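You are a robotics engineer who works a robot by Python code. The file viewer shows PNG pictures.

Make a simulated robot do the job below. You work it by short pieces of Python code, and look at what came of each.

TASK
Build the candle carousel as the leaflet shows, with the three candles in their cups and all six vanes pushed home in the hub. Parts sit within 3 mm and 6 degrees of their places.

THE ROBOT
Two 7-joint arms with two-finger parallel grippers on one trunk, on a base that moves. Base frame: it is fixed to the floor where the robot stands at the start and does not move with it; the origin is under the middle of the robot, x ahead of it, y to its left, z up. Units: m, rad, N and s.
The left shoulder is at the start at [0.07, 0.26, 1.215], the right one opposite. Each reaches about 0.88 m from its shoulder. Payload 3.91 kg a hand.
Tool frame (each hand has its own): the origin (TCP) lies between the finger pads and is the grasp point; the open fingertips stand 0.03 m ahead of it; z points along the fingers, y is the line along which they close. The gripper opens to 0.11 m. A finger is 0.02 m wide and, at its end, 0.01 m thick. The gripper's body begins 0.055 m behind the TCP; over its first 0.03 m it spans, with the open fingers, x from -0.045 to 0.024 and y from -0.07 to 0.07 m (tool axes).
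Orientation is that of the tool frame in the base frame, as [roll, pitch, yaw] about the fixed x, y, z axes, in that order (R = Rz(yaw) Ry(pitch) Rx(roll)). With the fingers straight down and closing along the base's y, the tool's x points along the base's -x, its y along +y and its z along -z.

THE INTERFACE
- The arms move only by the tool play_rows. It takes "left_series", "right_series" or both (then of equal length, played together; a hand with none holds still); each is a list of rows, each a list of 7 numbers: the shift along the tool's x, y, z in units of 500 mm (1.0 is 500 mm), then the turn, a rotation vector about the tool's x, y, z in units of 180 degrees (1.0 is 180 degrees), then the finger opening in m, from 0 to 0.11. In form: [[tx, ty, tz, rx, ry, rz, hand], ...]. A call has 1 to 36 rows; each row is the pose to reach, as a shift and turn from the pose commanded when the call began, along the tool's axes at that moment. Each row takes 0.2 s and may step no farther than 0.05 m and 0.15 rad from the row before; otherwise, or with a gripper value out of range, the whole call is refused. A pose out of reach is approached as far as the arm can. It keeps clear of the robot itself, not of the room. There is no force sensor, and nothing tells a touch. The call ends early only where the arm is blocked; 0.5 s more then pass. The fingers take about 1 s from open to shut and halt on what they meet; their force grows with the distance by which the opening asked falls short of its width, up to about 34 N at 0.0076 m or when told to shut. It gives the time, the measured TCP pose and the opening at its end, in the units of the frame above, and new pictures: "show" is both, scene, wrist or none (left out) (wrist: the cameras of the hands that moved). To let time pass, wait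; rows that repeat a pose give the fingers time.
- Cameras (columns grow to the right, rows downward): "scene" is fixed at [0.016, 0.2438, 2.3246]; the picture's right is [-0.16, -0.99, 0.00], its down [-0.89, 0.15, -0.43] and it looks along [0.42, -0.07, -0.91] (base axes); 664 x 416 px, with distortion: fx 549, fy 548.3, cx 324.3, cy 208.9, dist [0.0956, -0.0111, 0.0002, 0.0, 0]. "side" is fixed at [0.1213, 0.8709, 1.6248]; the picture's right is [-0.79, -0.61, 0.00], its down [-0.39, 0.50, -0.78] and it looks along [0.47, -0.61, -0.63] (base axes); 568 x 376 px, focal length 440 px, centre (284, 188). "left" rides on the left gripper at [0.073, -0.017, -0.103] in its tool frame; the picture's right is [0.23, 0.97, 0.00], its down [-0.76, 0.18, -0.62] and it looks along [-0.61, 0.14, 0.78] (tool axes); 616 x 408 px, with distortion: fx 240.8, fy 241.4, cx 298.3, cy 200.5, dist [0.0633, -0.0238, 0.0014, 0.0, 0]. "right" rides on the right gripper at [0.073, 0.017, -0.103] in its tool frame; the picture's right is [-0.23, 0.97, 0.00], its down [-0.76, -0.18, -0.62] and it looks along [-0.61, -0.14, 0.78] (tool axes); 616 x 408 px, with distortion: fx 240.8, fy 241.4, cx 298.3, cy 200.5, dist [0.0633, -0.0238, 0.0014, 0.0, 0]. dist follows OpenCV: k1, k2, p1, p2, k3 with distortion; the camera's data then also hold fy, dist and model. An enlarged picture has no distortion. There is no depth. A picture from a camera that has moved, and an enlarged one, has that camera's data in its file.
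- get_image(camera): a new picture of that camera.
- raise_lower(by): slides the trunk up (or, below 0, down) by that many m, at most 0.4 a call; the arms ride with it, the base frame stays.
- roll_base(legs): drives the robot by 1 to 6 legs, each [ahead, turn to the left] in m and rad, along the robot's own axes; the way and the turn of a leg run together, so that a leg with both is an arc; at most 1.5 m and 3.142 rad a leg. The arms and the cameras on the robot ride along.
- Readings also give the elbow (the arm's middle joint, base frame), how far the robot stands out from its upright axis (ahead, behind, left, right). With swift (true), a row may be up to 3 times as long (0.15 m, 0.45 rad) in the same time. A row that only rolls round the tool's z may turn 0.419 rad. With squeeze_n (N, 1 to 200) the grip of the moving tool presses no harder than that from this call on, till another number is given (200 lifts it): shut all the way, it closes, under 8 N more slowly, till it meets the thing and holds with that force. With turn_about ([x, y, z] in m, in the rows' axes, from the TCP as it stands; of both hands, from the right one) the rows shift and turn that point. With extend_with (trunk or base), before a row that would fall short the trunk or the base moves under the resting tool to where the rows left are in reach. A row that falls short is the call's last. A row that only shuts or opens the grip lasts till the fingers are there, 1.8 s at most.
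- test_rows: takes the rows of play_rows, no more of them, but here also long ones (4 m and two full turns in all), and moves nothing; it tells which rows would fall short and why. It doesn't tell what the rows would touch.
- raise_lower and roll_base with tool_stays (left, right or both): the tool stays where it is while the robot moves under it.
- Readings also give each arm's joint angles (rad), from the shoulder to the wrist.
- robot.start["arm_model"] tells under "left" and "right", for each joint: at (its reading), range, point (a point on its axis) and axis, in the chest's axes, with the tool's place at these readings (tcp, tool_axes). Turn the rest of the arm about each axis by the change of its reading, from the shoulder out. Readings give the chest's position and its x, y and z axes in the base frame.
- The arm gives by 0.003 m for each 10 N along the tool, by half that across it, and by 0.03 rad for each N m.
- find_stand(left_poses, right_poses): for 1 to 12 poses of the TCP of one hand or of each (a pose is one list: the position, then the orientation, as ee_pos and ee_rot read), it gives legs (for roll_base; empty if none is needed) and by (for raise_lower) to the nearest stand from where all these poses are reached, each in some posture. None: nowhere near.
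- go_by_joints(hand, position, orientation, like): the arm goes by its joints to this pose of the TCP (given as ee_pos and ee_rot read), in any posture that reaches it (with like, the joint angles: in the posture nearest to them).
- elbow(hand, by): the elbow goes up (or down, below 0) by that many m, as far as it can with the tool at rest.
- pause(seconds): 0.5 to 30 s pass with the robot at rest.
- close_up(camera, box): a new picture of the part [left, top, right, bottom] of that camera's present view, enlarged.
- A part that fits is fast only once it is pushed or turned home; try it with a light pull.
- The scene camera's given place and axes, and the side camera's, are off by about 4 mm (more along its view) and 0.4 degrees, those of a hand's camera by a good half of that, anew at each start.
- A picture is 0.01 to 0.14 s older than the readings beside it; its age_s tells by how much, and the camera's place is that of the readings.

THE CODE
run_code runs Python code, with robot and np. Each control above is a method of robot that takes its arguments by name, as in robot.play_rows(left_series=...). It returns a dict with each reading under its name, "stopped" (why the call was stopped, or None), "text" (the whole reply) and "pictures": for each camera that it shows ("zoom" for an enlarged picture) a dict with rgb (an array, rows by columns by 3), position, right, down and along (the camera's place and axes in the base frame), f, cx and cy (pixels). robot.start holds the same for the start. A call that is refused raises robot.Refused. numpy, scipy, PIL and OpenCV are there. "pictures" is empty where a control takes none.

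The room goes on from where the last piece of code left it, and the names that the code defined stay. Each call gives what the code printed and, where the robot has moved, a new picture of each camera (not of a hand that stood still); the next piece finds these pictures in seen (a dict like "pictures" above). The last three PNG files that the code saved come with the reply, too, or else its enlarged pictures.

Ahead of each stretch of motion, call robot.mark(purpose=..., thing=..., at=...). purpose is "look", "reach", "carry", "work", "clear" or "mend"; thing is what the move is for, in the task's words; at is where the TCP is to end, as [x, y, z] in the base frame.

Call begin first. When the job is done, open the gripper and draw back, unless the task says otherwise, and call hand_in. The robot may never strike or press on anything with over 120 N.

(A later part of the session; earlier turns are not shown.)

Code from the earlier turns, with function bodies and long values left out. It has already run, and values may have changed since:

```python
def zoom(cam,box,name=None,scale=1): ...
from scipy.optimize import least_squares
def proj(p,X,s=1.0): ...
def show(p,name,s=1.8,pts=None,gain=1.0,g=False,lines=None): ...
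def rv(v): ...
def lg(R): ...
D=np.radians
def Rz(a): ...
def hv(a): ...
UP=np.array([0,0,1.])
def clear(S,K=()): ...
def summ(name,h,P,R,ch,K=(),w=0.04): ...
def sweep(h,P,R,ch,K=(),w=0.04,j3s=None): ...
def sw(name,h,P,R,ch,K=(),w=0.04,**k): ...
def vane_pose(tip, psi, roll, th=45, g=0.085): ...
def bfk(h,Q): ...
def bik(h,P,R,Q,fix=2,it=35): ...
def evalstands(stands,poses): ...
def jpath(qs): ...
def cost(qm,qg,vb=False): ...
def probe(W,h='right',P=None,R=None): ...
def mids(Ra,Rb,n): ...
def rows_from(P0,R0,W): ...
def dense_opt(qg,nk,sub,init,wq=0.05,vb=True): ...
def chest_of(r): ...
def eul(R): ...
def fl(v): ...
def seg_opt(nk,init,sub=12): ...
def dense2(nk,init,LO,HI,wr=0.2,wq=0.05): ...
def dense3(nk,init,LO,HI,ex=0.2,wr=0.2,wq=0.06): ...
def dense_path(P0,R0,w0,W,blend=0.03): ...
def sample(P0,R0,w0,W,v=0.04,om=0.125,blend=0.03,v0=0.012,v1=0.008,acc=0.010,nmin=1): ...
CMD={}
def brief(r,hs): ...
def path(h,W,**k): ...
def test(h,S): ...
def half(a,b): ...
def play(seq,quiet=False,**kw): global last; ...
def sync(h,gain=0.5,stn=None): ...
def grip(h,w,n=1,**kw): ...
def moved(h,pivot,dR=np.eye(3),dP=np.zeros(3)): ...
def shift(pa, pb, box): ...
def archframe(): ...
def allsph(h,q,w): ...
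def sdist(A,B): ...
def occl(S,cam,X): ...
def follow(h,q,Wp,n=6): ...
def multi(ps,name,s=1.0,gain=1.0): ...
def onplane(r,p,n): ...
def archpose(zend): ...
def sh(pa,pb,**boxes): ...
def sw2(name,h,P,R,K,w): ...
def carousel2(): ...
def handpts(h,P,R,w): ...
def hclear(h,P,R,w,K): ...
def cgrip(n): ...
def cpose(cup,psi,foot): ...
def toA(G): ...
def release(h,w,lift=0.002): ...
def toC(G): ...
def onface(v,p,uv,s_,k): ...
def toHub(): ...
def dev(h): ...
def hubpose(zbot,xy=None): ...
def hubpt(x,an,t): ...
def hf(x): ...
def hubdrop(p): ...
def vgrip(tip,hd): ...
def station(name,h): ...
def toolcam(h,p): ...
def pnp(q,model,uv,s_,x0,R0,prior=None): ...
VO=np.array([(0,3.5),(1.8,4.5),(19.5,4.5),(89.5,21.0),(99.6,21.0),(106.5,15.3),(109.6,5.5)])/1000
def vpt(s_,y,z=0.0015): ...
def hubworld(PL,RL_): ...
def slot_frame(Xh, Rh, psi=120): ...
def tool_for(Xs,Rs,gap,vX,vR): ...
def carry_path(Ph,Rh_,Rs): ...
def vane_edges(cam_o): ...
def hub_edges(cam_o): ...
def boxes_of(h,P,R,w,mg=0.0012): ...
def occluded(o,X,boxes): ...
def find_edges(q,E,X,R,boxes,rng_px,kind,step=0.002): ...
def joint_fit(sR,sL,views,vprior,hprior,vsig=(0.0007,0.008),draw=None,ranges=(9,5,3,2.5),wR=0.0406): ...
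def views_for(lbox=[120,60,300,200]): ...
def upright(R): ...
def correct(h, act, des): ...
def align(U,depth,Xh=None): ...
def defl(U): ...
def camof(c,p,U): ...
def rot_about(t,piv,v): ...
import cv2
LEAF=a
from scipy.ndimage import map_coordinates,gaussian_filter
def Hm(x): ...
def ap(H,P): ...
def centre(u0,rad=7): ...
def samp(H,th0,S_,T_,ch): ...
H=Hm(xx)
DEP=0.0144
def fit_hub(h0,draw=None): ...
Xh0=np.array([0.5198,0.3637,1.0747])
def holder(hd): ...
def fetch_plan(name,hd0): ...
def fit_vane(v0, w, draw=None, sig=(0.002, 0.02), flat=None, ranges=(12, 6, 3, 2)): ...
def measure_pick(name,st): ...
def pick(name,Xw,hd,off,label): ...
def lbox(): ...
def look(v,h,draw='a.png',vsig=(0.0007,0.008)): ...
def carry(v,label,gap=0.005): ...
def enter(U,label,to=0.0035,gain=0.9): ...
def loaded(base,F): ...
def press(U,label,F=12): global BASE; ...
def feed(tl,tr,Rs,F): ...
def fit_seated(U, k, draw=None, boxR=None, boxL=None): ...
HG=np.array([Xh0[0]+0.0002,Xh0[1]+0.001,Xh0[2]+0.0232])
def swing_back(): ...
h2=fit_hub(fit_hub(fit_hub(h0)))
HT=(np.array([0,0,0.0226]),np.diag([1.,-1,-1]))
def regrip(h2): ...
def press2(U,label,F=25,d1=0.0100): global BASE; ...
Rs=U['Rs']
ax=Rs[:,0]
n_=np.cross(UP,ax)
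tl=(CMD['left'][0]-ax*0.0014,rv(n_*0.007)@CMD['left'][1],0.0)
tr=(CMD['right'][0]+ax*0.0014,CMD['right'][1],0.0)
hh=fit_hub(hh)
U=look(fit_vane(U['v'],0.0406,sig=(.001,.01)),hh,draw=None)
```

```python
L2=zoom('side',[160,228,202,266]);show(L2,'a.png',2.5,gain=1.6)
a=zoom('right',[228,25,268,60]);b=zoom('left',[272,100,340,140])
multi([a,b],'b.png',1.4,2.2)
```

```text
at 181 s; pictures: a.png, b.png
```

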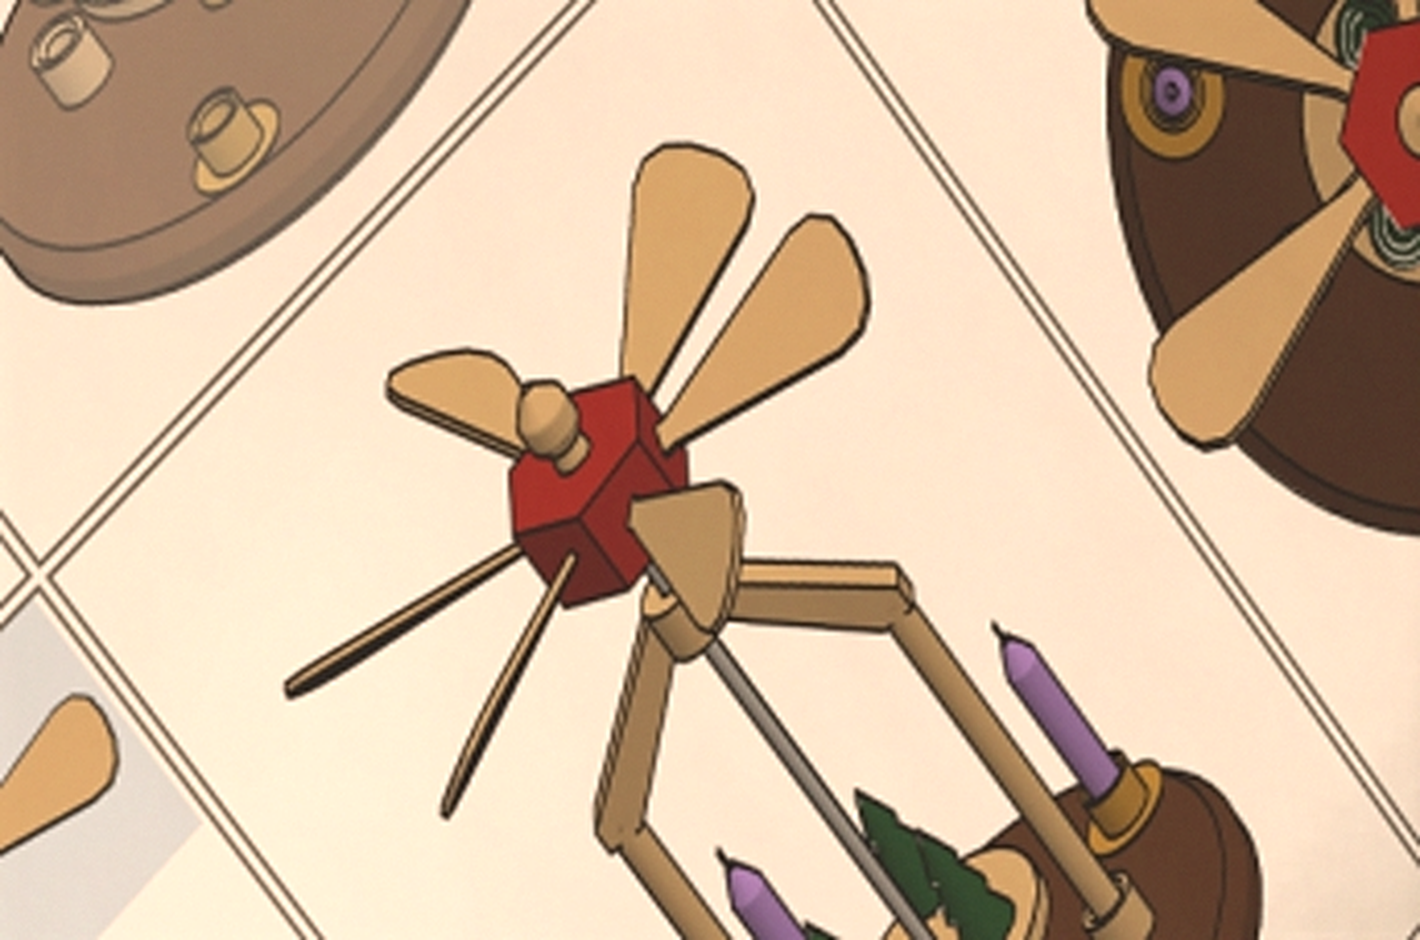

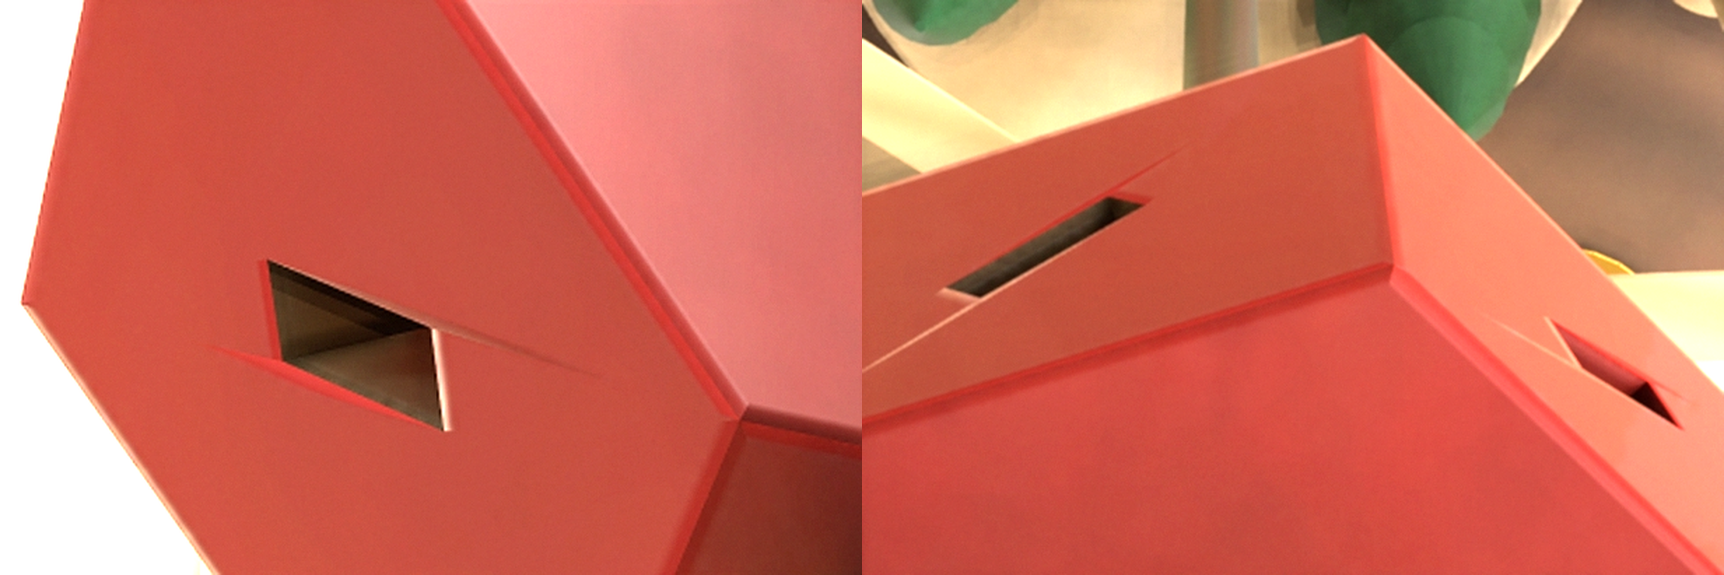

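```python
gw=np.array([(a_,b_) for a_ in(-110,0,110) for b_ in(-110,0,110)],float);gu=ap(H,gw)
Kc=np.array([[LEAF['f'],0,LEAF['cx']],[0,LEAF['f'],LEAF['cy']],[0,0,1]])
_,rvs,tvs,er=cv2.solvePnPGeneric(np.c_[gw,np.zeros(9)],gu,Kc,None,flags=cv2.SOLVEPNP_IPPE);print(er.ravel())
Rc=np.stack([LEAF['right'],LEAF['down'],LEAF['along']],1)
for r_,t_ in zip(rvs,tvs): print('normal',Rc@cv2.Rodrigues(r_)[0][:,2])
Rp=Rc@cv2.Rodrigues(rvs[0])[0];Op=Rc@tvs[0].ravel()
def plane2px(p,XY):
    Pw=Op+XY@Rp[:,:2].T;return np.c_[Pw@p['right'],Pw@p['down']]/(Pw@p['along'])[:,None]*p['f']+[p['cx'],p['cy']]
def px2plane(p,uv):
    d=((uv[:,0]-p['cx'])/p['f'])[:,None]*p['right']+((uv[:,1]-p['cy'])/p['f'])[:,None]*p['down']+p['along'];n=Rp[:,2]
    return (d*((Op@n)/(d@n))[:,None]-Op)@Rp[:,:2]
Z=lambda L:(np.array(L,float)+.5)/2.5-.5
top=px2plane(L2,Z([(511,468),(516,535),(580,518),(637,440),(634,378)]));bot=px2plane(L2,Z([(565,606),(627,588),(688,455)]))
ends=px2plane(L2,Z([(291,690),(446,813),(738,575),(850,240),(700,147),(420,362)]))
def ortho(x,P):
    R=rv(x[:3]);return (P@R.T)[:,:2]*x[3]+x[4:6]
hexp=lambda k,z:np.r_[31.1*hv(60*k)[:2],z]
P3=np.array([hexp(k,0) for k in range(5)]+[hexp(k,-30) for k in(1,2,4)]);O2=np.r_[top,bot]
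best=None
for t in range(60):
    x0=np.r_[np.random.randn(3)*1.5,0.9,top.mean(0)];s=least_squares(lambda x:(ortho(x,P3)-O2).ravel(),x0)
    if s.x[3]>0 and rv(s.x[:3])[2,2]>0 and(best is None or s.cost<best.cost-1e-9): best=s
print(best.cost,best.x,rv(best.x[:3])[2])
def endp(k,dl,L=95): return np.r_[(27+L*np.cos(dl))*hv(30+60*k)[:2],-14.8+L*np.sin(dl)]
def f(x): return np.r_[(ortho(x,P3)-O2).ravel()*2,(ortho(x,np.array([endp(k,x[6]) for k in(0,1,3,4)]))-ends[[0,1,3,4]]).ravel()]
s=least_squares(f,np.r_[best.x,0]);print(np.degrees(s.x[6]),s.fun.round(1));xo=s.x
def vane3(k,dl,ro=35):
    a=-hv(30+60*k);Rv_=np.stack([a,np.cross(UP,a),UP],1)@rv([0,dl,0])@rv([-D(ro),0,0]);Xs=np.r_[27*hv(30+60*k)[:2],-14.8]
    O=np.array([(14.45-s_*1000,w_*1000,1.5) for s_,w_ in VO[2:]]+[(14.45-s_*1000,-w_*1000,1.5) for s_,w_ in VO[2:][::-1]]);return Xs+O@Rv_.T
Ls=[plane2px(L2,ortho(xo,vane3(k,xo[6])))*2.5+.75 for k in range(6)]+[plane2px(L2,ortho(xo,np.array([hexp(k,z) for k in range(7)])))*2.5+.75 for z in(0,-30)]
show(L2,'a.png',2.5,gain=1.6,lines=Ls)
```

```text
[0.0359 4.036 ]
normal [-0.8442 -0.1896  0.5014]
normal [0.0242 0.8524 0.5224]
2.040563553252794 [  0.14     1.1363   1.0172   0.8634 -14.5986 293.7812] [-0.6831  0.5648  0.4631]
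6.989824391374072 [-2.   1.4 -0.6  1.9 -0.6  1.7  0.  -0.5  0.8 -0.3 -1.1 -0.5 -1.6 -1.6  4.3 -0.1  0.2 -0.2  4.  -2.2 -2.9  0.2  0.2 -1.9]
at 181 s; pictures: a.png
```

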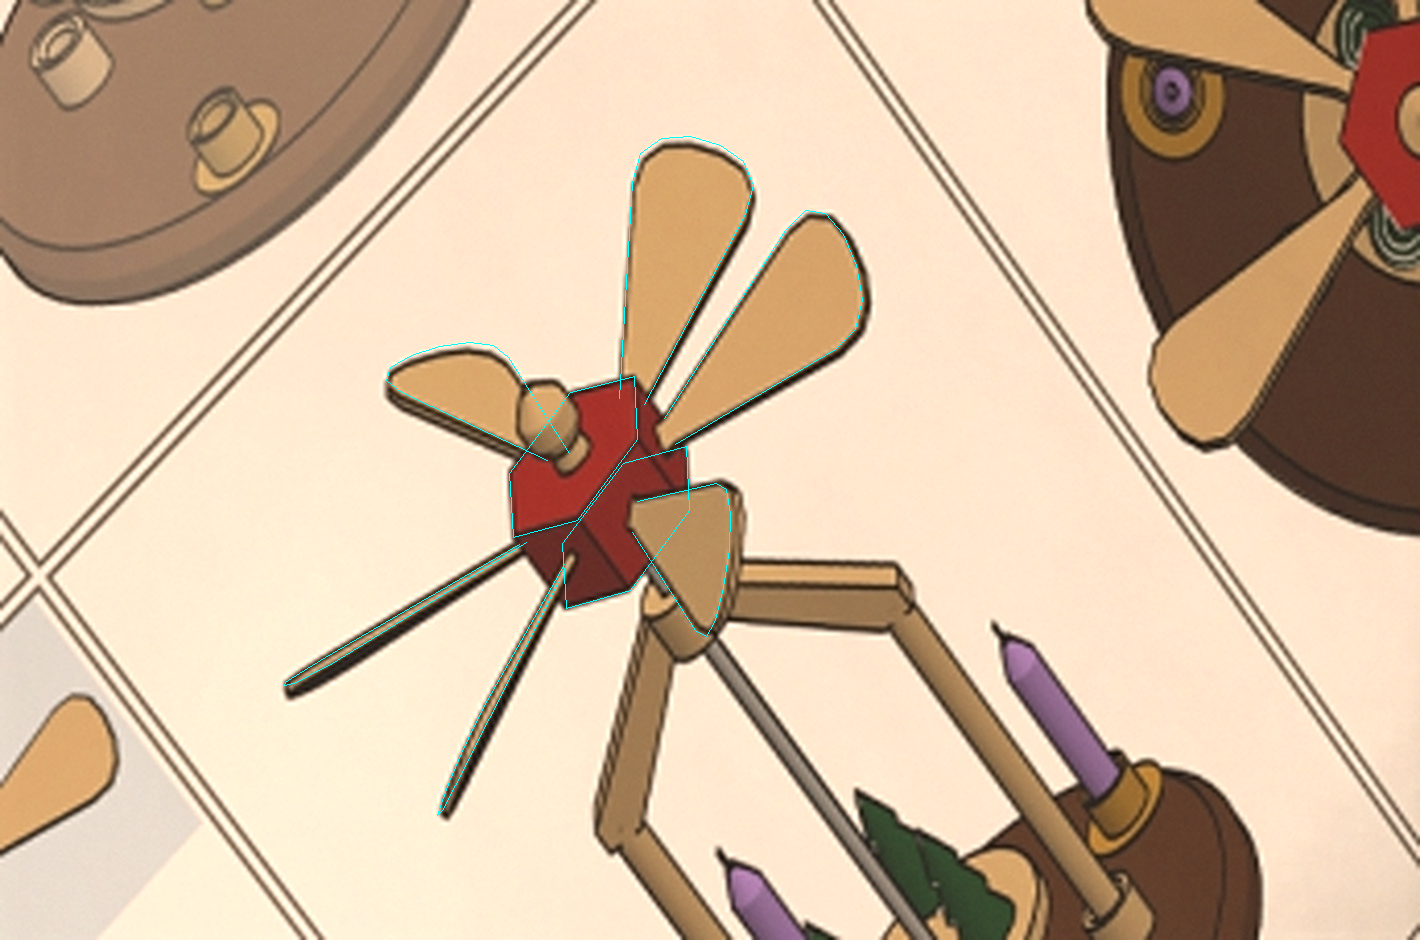

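```python
gl=gaussian_filter(L2['rgb'].astype(float).sum(2),0.7)
def model_edges(x):
    R=rv(x[:3]);view=R[2];E=[]
    for k in range(6):
        a=-hv(30+60*k);Rv_=np.stack([a,np.cross(UP,a),UP],1)@rv([0,x[6],0])@rv([-x[7],0,0]);Xs=np.r_[27*hv(30+60*k)[:2],x[8]]
        if k in(0,1): continue
        for A,B_ in vane_edges(Rv_.T@view*10):
            if A[0]>-0.019 or B_[0]>-0.019: continue
            n=max(2,int(np.linalg.norm(B_-A)/0.002))
            for t in(np.arange(n)+.5)/n:
                p=(A+(B_-A)*t)*1000
                E.append((k,Xs+Rv_@(p+[x[9],0,0]),Rv_@(B_-A)/np.linalg.norm(B_-A),p[0]))
    return E
hubE=[(hexp(k,0),hexp(k+1,0)) for k in(0,1,2,3)]+[(hexp(1,0),hexp(1,-30)),(hexp(2,0),hexp(2,-30)),(hexp(1,-30),hexp(2,-30))]
x=np.r_[xo[:6],D(6.3),D(35),-14.8,14.45];vs=rv(x[:3])[2].copy()
def pts(x):
    xx=x.copy();E=model_edges(xx);P=[e[1] for e in E];T_=[e[2] for e in E];keep=[e[3]<(-60 if e[0]==5 else -26) for e in E]
    for A,B_ in hubE:
        for t in np.linspace(.15,.85,8): P.append(A+(B_-A)*t);T_.append((B_-A)/np.linalg.norm(B_-A));keep.append(True)
    return np.array(P)[keep],np.array(T_)[keep]
for rg in(3,2,1.5):
    P,T_=pts(x);u=plane2px(L2,ortho(x,P));tg=plane2px(L2,ortho(x,P+T_))-u;tg/=np.linalg.norm(tg,axis=1)[:,None];nn=np.c_[tg[:,1],-tg[:,0]]
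    kk=np.arange(-rg,rg+.01,.1);pr=np.array([map_coordinates(gl,(u+k_*nn)[:,::-1].T,order=3) for k_ in kk]);j=pr.argmin(0);ok=(j>0)&(j<len(kk)-1);ut=u+kk[j][:,None]*nn
    def f(y):
        P_,_=pts(y);return np.r_[((plane2px(L2,ortho(y,P_))-ut)*nn).sum(1)[ok],(y[8]+14.8)/.3,(y[9]-14.45)/3]
    s=least_squares(f,x,loss='soft_l1',f_scale=.3,x_scale=[.01]*4+[1,1,.01,.01,1,1]);x=s.x
    print('slope',np.degrees(x[6]).round(2),'roll',np.degrees(x[7]).round(2),'z',x[8].round(2),'depth',x[9].round(2),ok.sum(),np.median(np.abs(s.fun)).round(2))
xo2=x
show(L2,'a.png',2.5,gain=1.6,pts=plane2px(L2,ortho(x,pts(x)[0]))*2.5+.75)
```

```text
slope 5.92 roll 36.63 z -13.28 depth 11.26 392 0.26
slope 6.02 roll 36.36 z -13.36 depth 11.19 404 0.25
slope 6.09 roll 35.81 z -13.49 depth 11.22 391 0.21
at 181 s; pictures: a.png
```

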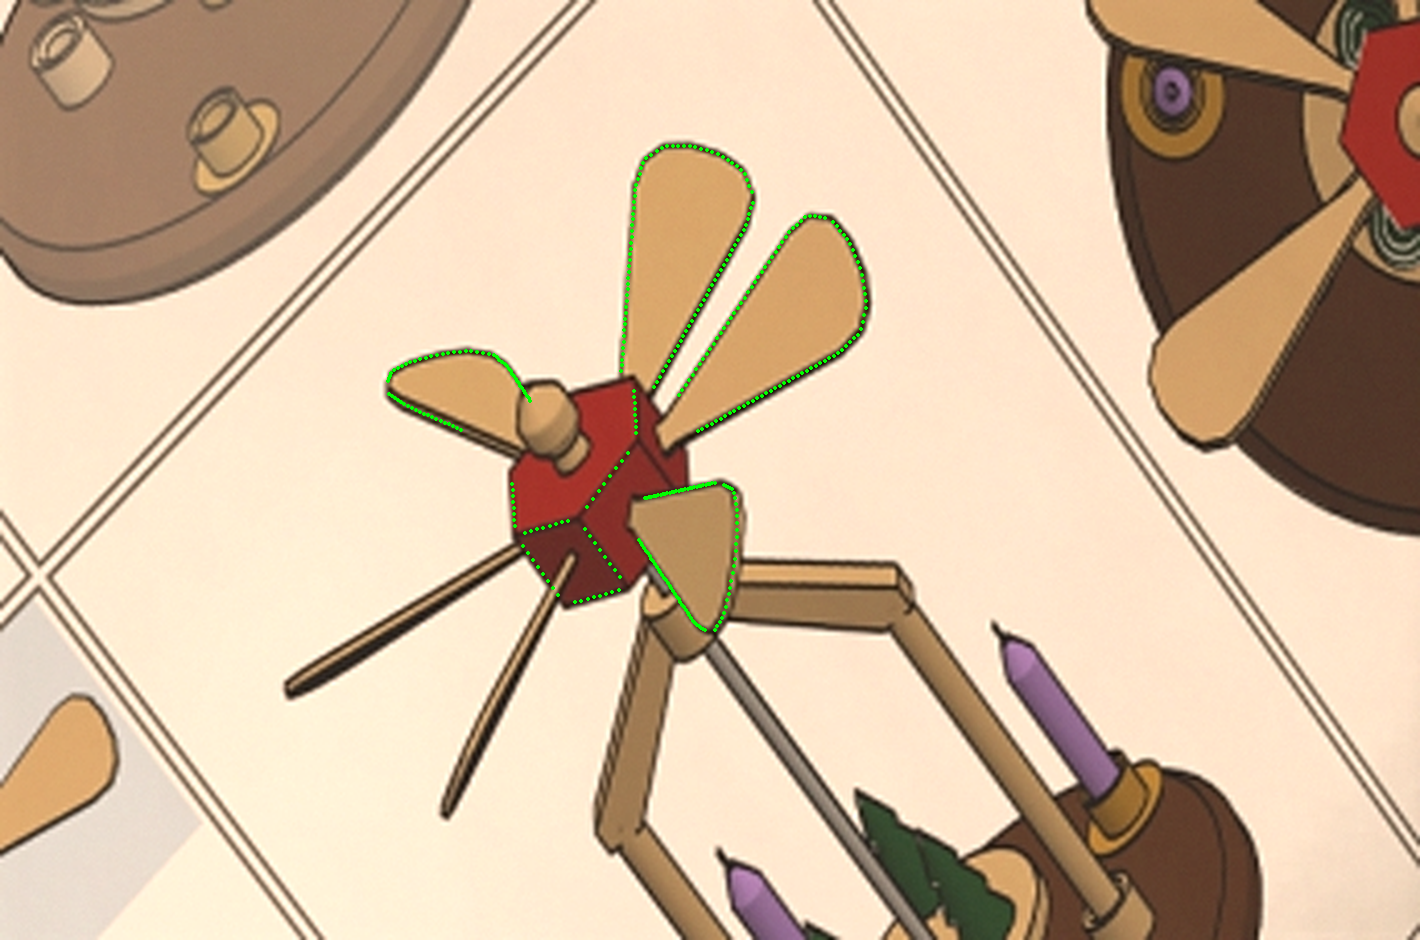

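```python
a=zoom('right',[234,36,254,56]);q=camof('right',a,U);Xs,Rs0=slot_frame(*U['hub'],60);Ls=[]
for dl in(0,3,6,9):
    Rs_=Rs0@rv([D(35),0,0])@rv([0,D(dl),0])@rv([-D(35),0,0])
    A=Xs+Rs0@np.array([0,.005,-.0018]);u=proj(q,np.array([A,A+Rs_[:,0]*0.009]));Ls.append(u*2)
    print(dl,np.degrees(np.arctan2(*(u[1]-u[0])[::-1])).round(2))
Ls.append(proj(q,Xs+np.array([(0,.005,.0018),(0,-.005,.0018),(0,-.005,-.0018),(0,.005,-.0018),(0,.005,.0018)])@Rs0.T)*2)
multi([show(a,None,2,gain=3.5).crop((300,200,950,700)),show(a,None,2,gain=3.5,lines=Ls).crop((300,200,950,700))],'a.png')
```

```text
0 -18.83
3 -16.5
6 -14.03
9 -11.4
at 181 s; pictures: a.png
```

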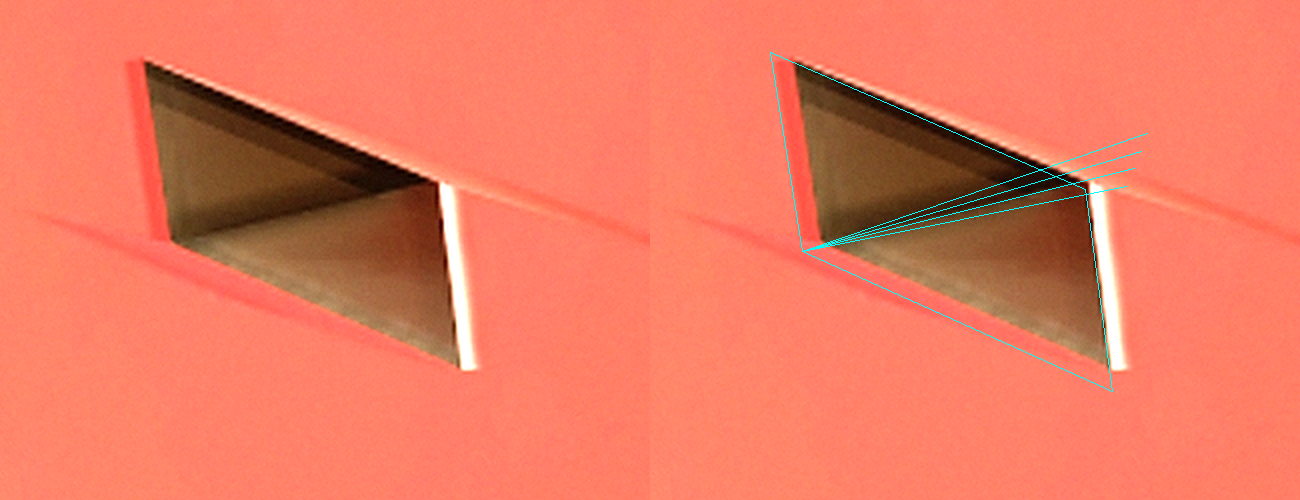

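```python
SLOPE=D(7)
def slot_frame(Xh,Rh,psi=120):
    ns=[Rh@hv(30+60*k) for k in range(6)];n=max(ns,key=lambda v:-v@hv(psi));up=Rh@UP
    a=-n;Rv_=np.stack([a,np.cross(up,a),up],1)@rv([0,SLOPE,0])@rv([-D(35),0,0])
    return Xh+n*0.0269-up*0.0148,Rv_
def feed(tl,tr,Rs,F):
    ax=Rs[:,0];n_=np.cross(UP,ax)
    return (tl[0]-ax*0.00020*F,rv(n_*0.0011*F)@tl[1],0.0),(tr[0]+ax*0.0002*F,rv(-Rs[:,1]*0.0004*F)@tr[1],0.0)
# no-load commands from the in-hand poses
def base_cmds(U):
    l=holder(210);Xs,Rs=slot_frame(Xh0,Rz(210));P,R=tool_for(Xs,Rs,-DEP,*U['v']);return l,(P-np.array([0.0003,0.0003,-0.0007]),R,0.0),Rs
l0,r0,Rs=base_cmds(U);tl,tr=feed(l0,r0,Rs,10)
for h,t in(('left',tl),('right',tr)): print(h,((t[0]-CMD[h][0])*1000).round(1),(lg(t[1]@CMD[h][1].T)*1000).round(1))
SR=path('right',[tr],v=0.004,om=0.03,nmin=5);SL=path('left',[tl],v=0.004,nmin=len(SR))
if test('right',SR):
    robot.mark(purpose='work',thing='vane 2',at=tr[0].tolist());play({'right':SR,'left':SL})
    hh=fit_hub(hh);U=look(fit_vane(U['v'],0.0406,sig=(.001,.01)),hh)
```

```text
left [-2.5  4.   0.2] [19.1 17.  -9.9]
right [-0.6 -2.6 10.3] [-108.   -68.2   -7.3]
every row is in reach
t 182.7 stopped None ["left joints allow a turn about the tool's z of: [0.349, -6.109]", "right joints allow a turn about the tool's z of: [5.585, -0.349]"]
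  right [0.5645 0.2666 1.0863] dP [ 2.1 -1.4  0.4] dR [-3.5  0.9  0.8] w 0.0407 q [ 1.28  0.68 -1.25  1.9  -0.9  -0.07 -2.59] elb [ 0.51 -0.16  1.22]
  left [0.5195 0.3648 1.0991] dP [-1.5  1.7  2.2] dR [3.7 2.2 4.9] w 0.0533 q [ 2.03 -0.02 -2.12  1.55 -1.    0.47 -2.9 ] elb [0.35 0.52 1.46]
hub in hand [ 0.3  -0.06 22.75] [-0.18 -0.08 -0.08] 153 0.17 knob px [[585.  707.8]]
vane shift [-0.    0.25  0.48] [ 0.01 -0.09  0.24] 100 0.09
['right/vane n11 med0.12', 'right/hub n33 med0.34', 'left/vane n40 med0.32', 'left/hub n31 med0.16', 'right/vane n70 med0.19', 'right/hub n34 med0.15', 'scene/vane n44 med0.43', 'scene/hub n15 med0.05', 'left/vane n6 med0.26', 'left/hub n71 med0.16']
tip from slot mouth (along, wide, thin) mm [14.44 -0.42  0.18] turn (roll,pitch,yaw) deg [-0.04 -0.33 -0.23] | vane in hand [ 0.   0.1 -0.2] [-0.  -0.  -0.1] hub in hand [-0.1 -0.   0.2] [-0.  -0.1  0.2]
  left give [1. 0. 2.] rot [-0.4 -5.8  0.3]
  right give [-2.2 -0.7 -0.4] rot [1.3 2.3 2.2]
  hub [-0.4 -0.5  0.8] tilt [-0.9  7.2]
at 183 s; pictures: scene, right, side, a.png, a2.png
```

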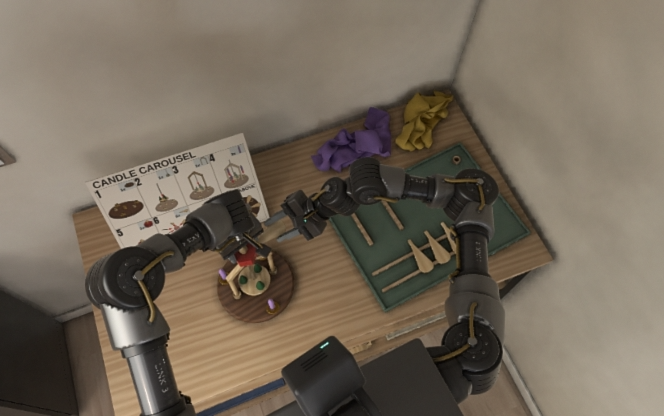

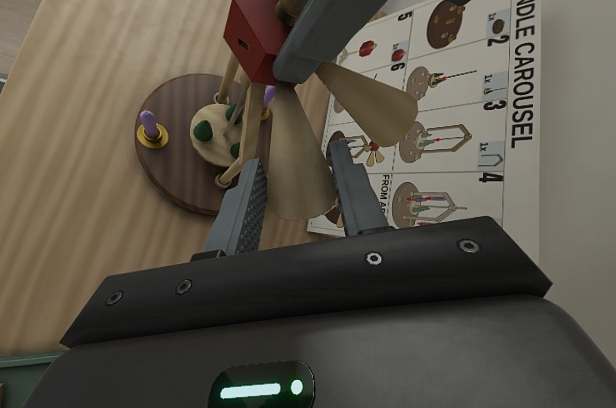

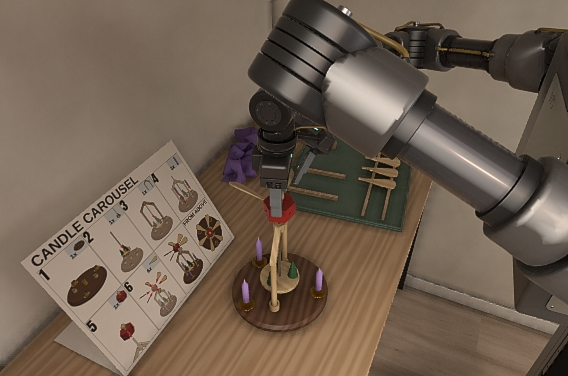

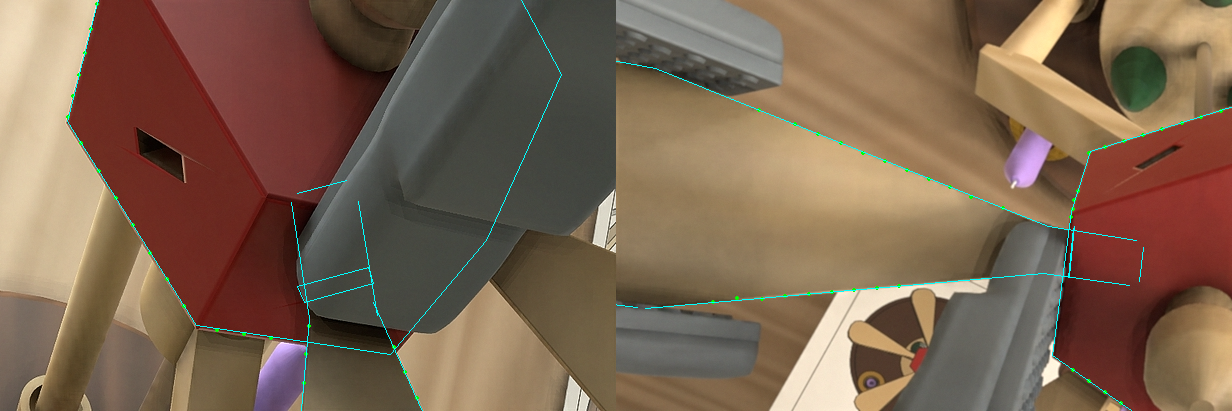

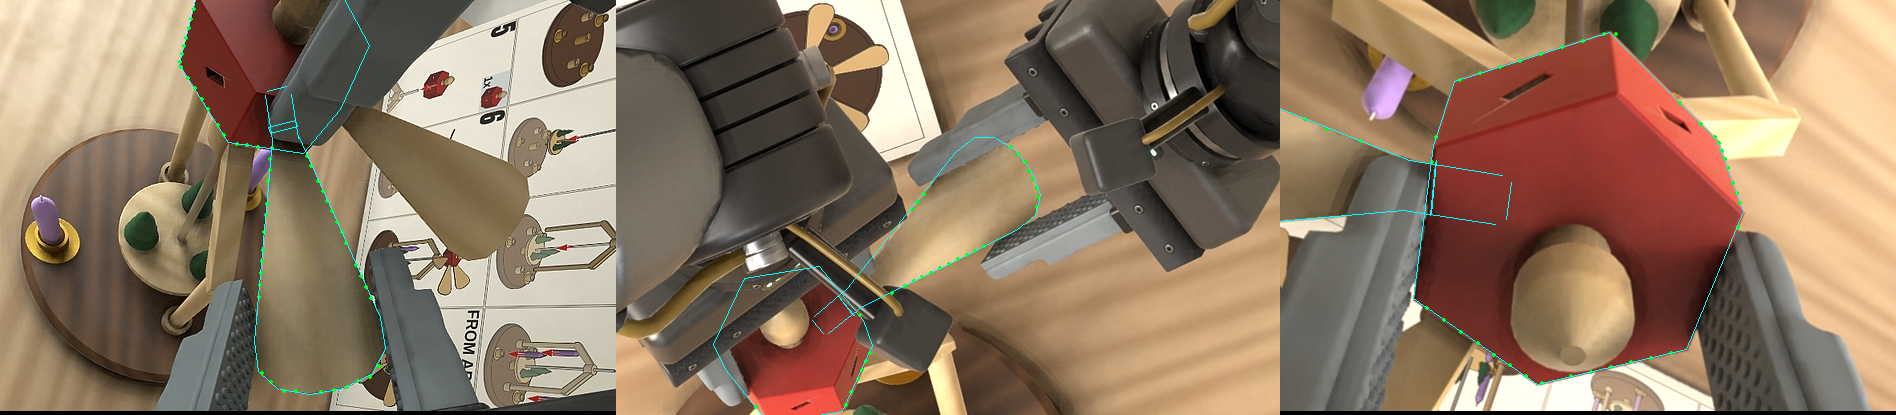

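```python
tl,tr=feed(l0,r0,Rs,-5)
robot.mark(purpose='work',thing='vane 2',at=tr[0].tolist())
play({'right':path('right',[tr],v=0.003,nmin=3),'left':path('left',[tl],v=0.003,nmin=3)})
U=look(U['v'],hh)
```

```text
t 183.9 stopped None ["left joints allow a turn about the tool's z of: [0.349, -6.109]", "right joints allow a turn about the tool's z of: [5.585, -0.349]"]
  right [0.5647 0.2653 1.0854] dP [ 0.8 -0.1 -0.8] dR [4.  2.8 3.2] w 0.0407 q [ 1.27  0.69 -1.25  1.9  -0.9  -0.06 -2.6 ] elb [ 0.51 -0.16  1.22]
  left [0.5209 0.3667 1.0989] dP [1.4 1.  2.4] dR [-2.1  3.5 -5.2] w 0.0533 q [ 2.03 -0.03 -2.13  1.54 -1.01  0.48 -2.92] elb [0.35 0.52 1.45]
['right/vane n10 med0.11', 'right/hub n29 med0.30', 'left/vane n43 med0.19', 'left/hub n23 med0.20', 'right/vane n76 med0.17', 'right/hub n33 med0.16', 'scene/vane n43 med0.27', 'scene/hub n15 med0.29', 'left/vane n6 med0.22', 'left/hub n65 med0.16']
tip from slot mouth (along, wide, thin) mm [10.92 -0.16  0.21] turn (roll,pitch,yaw) deg [-0.39 -0.12  0.43] | vane in hand [ 0.1  0.  -0.1] [-0. -0. -0.] hub in hand [-0.1 -0.   0.1] [-0.  -0.1  0.2]
  left give [-0.3 -0.8  1.5] rot [ 4.2  2.6 -5.2]
  right give [-0.6 -0.7 -1. ] rot [-1.2 -5.1 -0.3]
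  hub [-0.6  1.5  0.6] tilt [ 7.7 -2.6]
at 184 s; pictures: scene, side, a.png, a2.png
```

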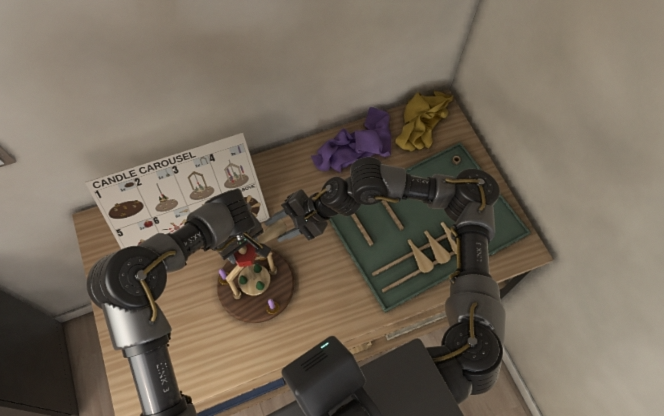

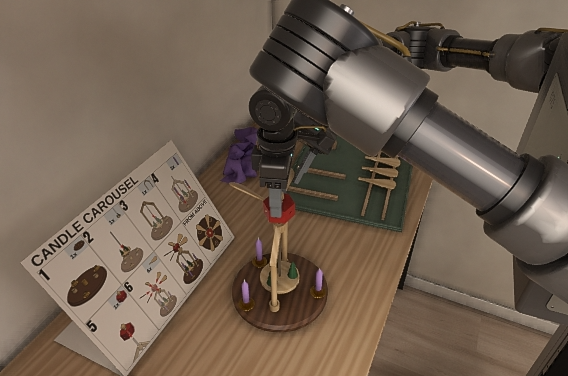

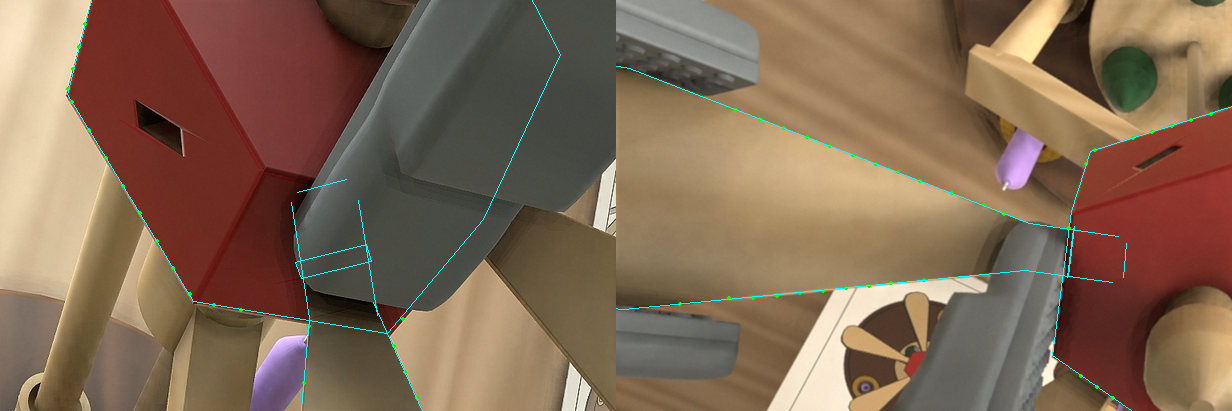

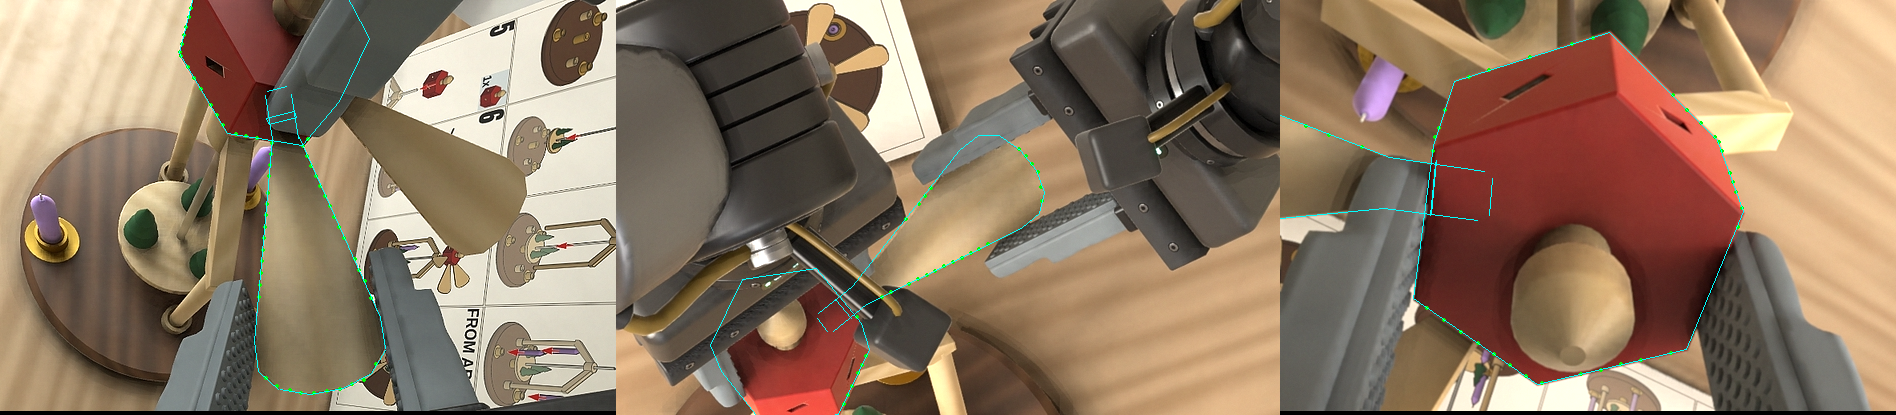

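```python
ax=Rs[:,0];P,R,w=CMD['right'];d0=U['d'][0]
robot.mark(purpose='work',thing='vane 2',at=(P-ax*(d0+0.001)).tolist())
play({'right':path('right',[(P-ax*(d0+0.001),R,w)],v=0.005),'left':path('left',[l0],v=0.003,nmin=2)})
U=look(U['v'],hh,draw=None)
if max(abs(U['d'][1:]))<0.0012:
    enter(U,'vane 2');U=look(U['v'],hh)
```

```text
t 184.8 stopped None ["left joints allow a turn about the tool's z of: [0.349, -6.109]", "right joints allow a turn about the tool's z of: [5.76, -0.349]"]
  right [0.5699 0.2546 1.0877] dP [ 0.1 -0.5  0. ] dR [3.  1.1 3.2] w 0.0407 q [ 1.27  0.71 -1.24  1.9  -0.9  -0.04 -2.61] elb [ 0.5  -0.17  1.22]
  left [0.521  0.3663 1.0989] dP [1.  1.5 2.2] dR [-4.6 -1.4 -4.1] w 0.0533 q [ 2.03 -0.02 -2.13  1.55 -1.    0.47 -2.91] elb [0.35 0.52 1.45]
['right/vane n24 med0.14', 'right/hub n23 med0.34', 'left/vane n49 med0.17', 'left/hub n29 med0.24', 'right/vane n87 med0.17', 'right/hub n29 med0.16', 'scene/vane n58 med0.17', 'scene/hub n14 med0.37', 'left/vane n7 med0.18', 'left/hub n69 med0.19']
tip from slot mouth (along, wide, thin) mm [0.24 0.55 0.56] turn (roll,pitch,yaw) deg [-0.12 -0.64  0.04] | vane in hand [-0.2  0.   0.4] [ 0.1 -0.1 -0.1] hub in hand [-0.1 -0.   0.1] [ 0.1 -0.1  0.2]
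  left give [ 0.5 -0.4  1.3] rot [ 0.5  6.7 -1.4]
  right give [-0.1 -0.  -0.2] rot [-1.3 -3.2  2. ]
  hub [-0.5  1.1  0.3] tilt [-1.3  6.5]
t 185.4 stopped None ["right joints allow a turn about the tool's z of: [5.585, -0.349]"]
  right [0.5695 0.2571 1.0869] dP [ 1.4 -1.1 -1.1] dR [ 0.9 -1.   1.9] w 0.0407 q [ 1.28  0.7  -1.25  1.9  -0.91 -0.06 -2.6 ] elb [ 0.51 -0.17  1.22]
['right/vane n22 med0.09', 'right/hub n22 med0.37', 'left/vane n46 med0.22', 'left/hub n28 med0.16', 'right/vane n87 med0.16', 'right/hub n28 med0.15', 'scene/vane n56 med0.12', 'scene/hub n14 med0.22', 'left/vane n4 med0.22', 'left/hub n66 med0.18']
tip from slot mouth (along, wide, thin) mm [ 2.89 -0.38 -0.  ] turn (roll,pitch,yaw) deg [-0.03  0.35  0.26] | vane in hand [ 0.3 -0.  -0.3] [0. 0. 0.] hub in hand [-0.1 -0.   0.2] [-0.  -0.1  0.2]
  left give [ 0.3 -0.4  1.2] rot [ 0.2  2.9 -2.5]
  right give [-0.7 -0.6 -0.7] rot [-2.6 -1.2  3.2]
  hub [-0.3  1.   0.2] tilt [0.8 2.1]
at 185 s; pictures: scene, right, side, a.png, a2.png
```

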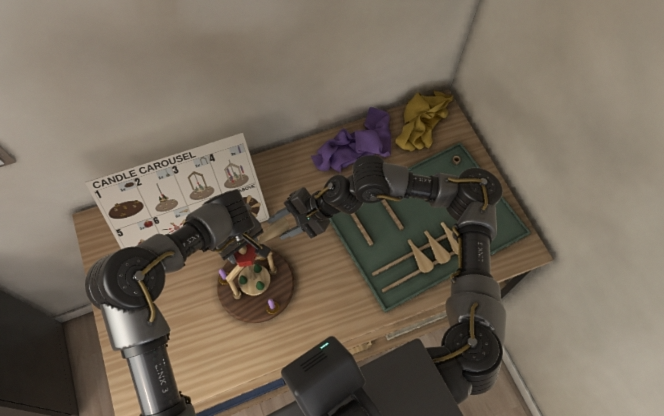

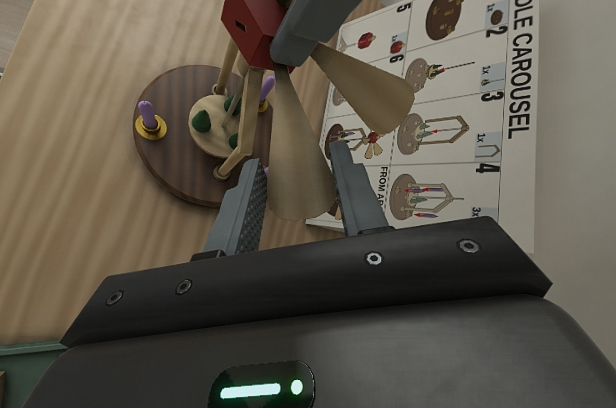

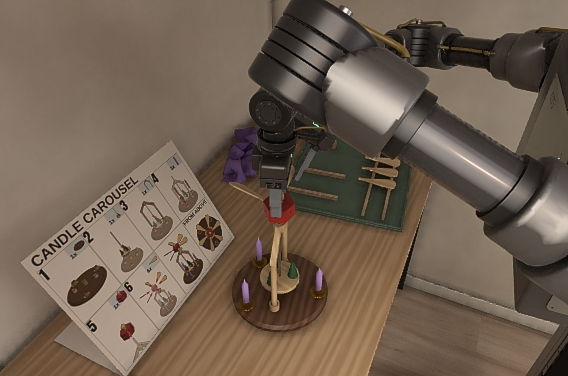

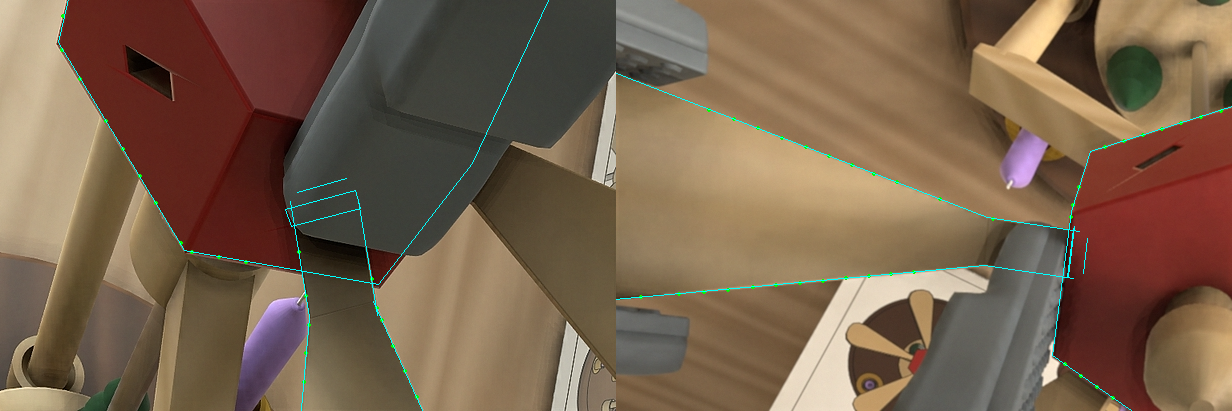

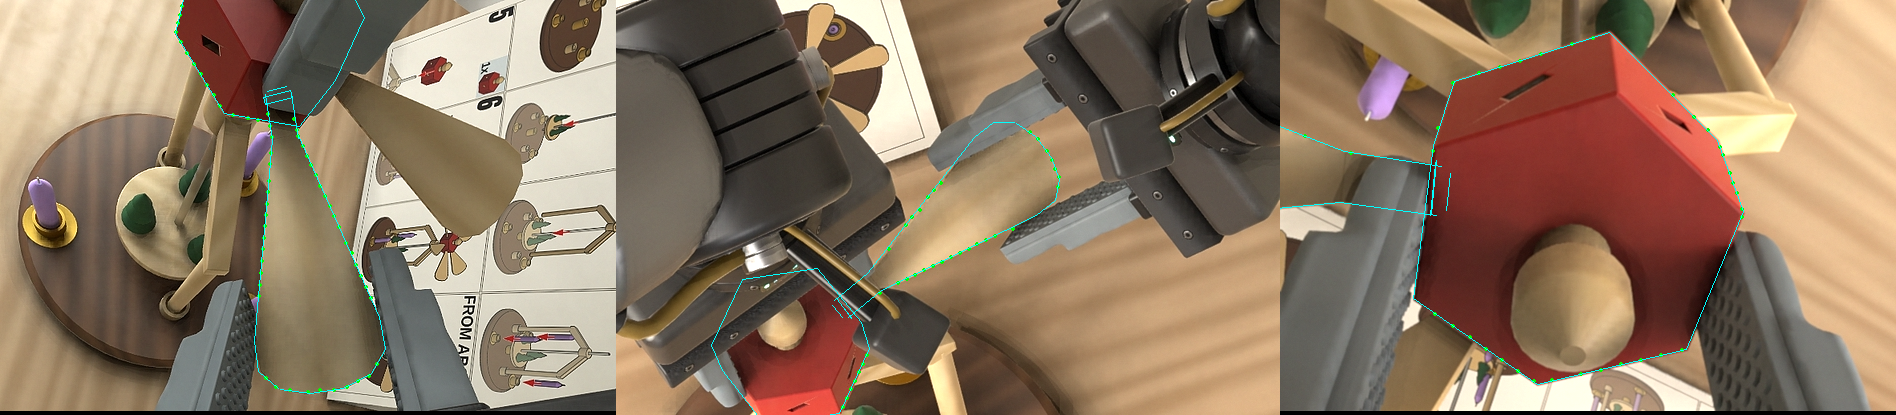

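```python
def press3(U,label,F=10):
    global BASE
    Rs=U['Rs'];ax=Rs[:,0];P,R,w=CMD['right'];rest=DEP-U['d'][0]
    BASE=(tuple(CMD['left']),(P+ax*rest,R,0.0),Rs)
    n=int(np.ceil(rest/0.0045));SR=[(P+ax*rest*(i+1)/n,R,0.0) for i in range(n)];SL=[BASE[0]]*n
    for f_ in np.linspace(0,F,int(np.ceil(F/8))+1)[1:]:
        l,r=feed(*BASE,f_);SL.append(l);SR.append(r)
    robot.mark(purpose='work',thing=label,at=SR[-1][0].tolist());play({'right':SR,'left':SL})
press3(U,'vane 2',28)
hh=fit_hub(hh);U=look(fit_vane(U['v'],0.0406,sig=(.001,.01)),hh)
```

```text
t 187.3 stopped None ["left joints allow a turn about the tool's z of: [0.349, -6.109]", "right joints allow a turn about the tool's z of: [5.585, -0.524]"]
  right [0.5634 0.269  1.0859] dP [ 3.7 -3.9  0. ] dR [-13.4 -10.4 -15.5] w 0.0407 q [ 1.28  0.67 -1.25  1.91 -0.92 -0.1  -2.57] elb [ 0.51 -0.16  1.22]
  left [0.5209 0.3657 1.0987] dP [-1.9  5.7  1.4] dR [20.4 16.6  6.8] w 0.0533 q [ 2.02 -0.02 -2.13  1.54 -1.    0.47 -2.91] elb [0.35 0.52 1.45]
hub in hand [ 0.29 -0.01 22.79] [-0.15 -0.04 -0.03] 157 0.14 knob px [[586.  707.6]]
vane shift [0.03 0.15 1.05] [ 0.03 -0.68  0.12] 104 0.11
['right/vane n10 med0.12', 'right/hub n30 med0.23', 'left/vane n36 med0.16', 'left/hub n26 med0.15', 'right/vane n74 med0.25', 'right/hub n31 med0.15', 'scene/vane n40 med0.36', 'scene/hub n14 med0.16', 'left/vane n4 med0.20', 'left/hub n70 med0.14']
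tip from slot mouth (along, wide, thin) mm [14.44 -0.38  0.11] turn (roll,pitch,yaw) deg [-0.08  0.41 -0.66] | vane in hand [ 0.   0.1 -0.1] [ 0.  -0.1 -0.1] hub in hand [-0.1 -0.   0.1] [-0.  -0.1  0.1]
  left give [ 6.4 -1.3  0.8] rot [  3.1 -23.6 -10.1]
  right give [-5.6 -0.7 -0.8] rot [-0.9 22.7 -2.7]
  hub [0.1 1.8 0.3] tilt [2.3 8.6]
at 187 s; pictures: scene, right, side, a.png, a2.png
```

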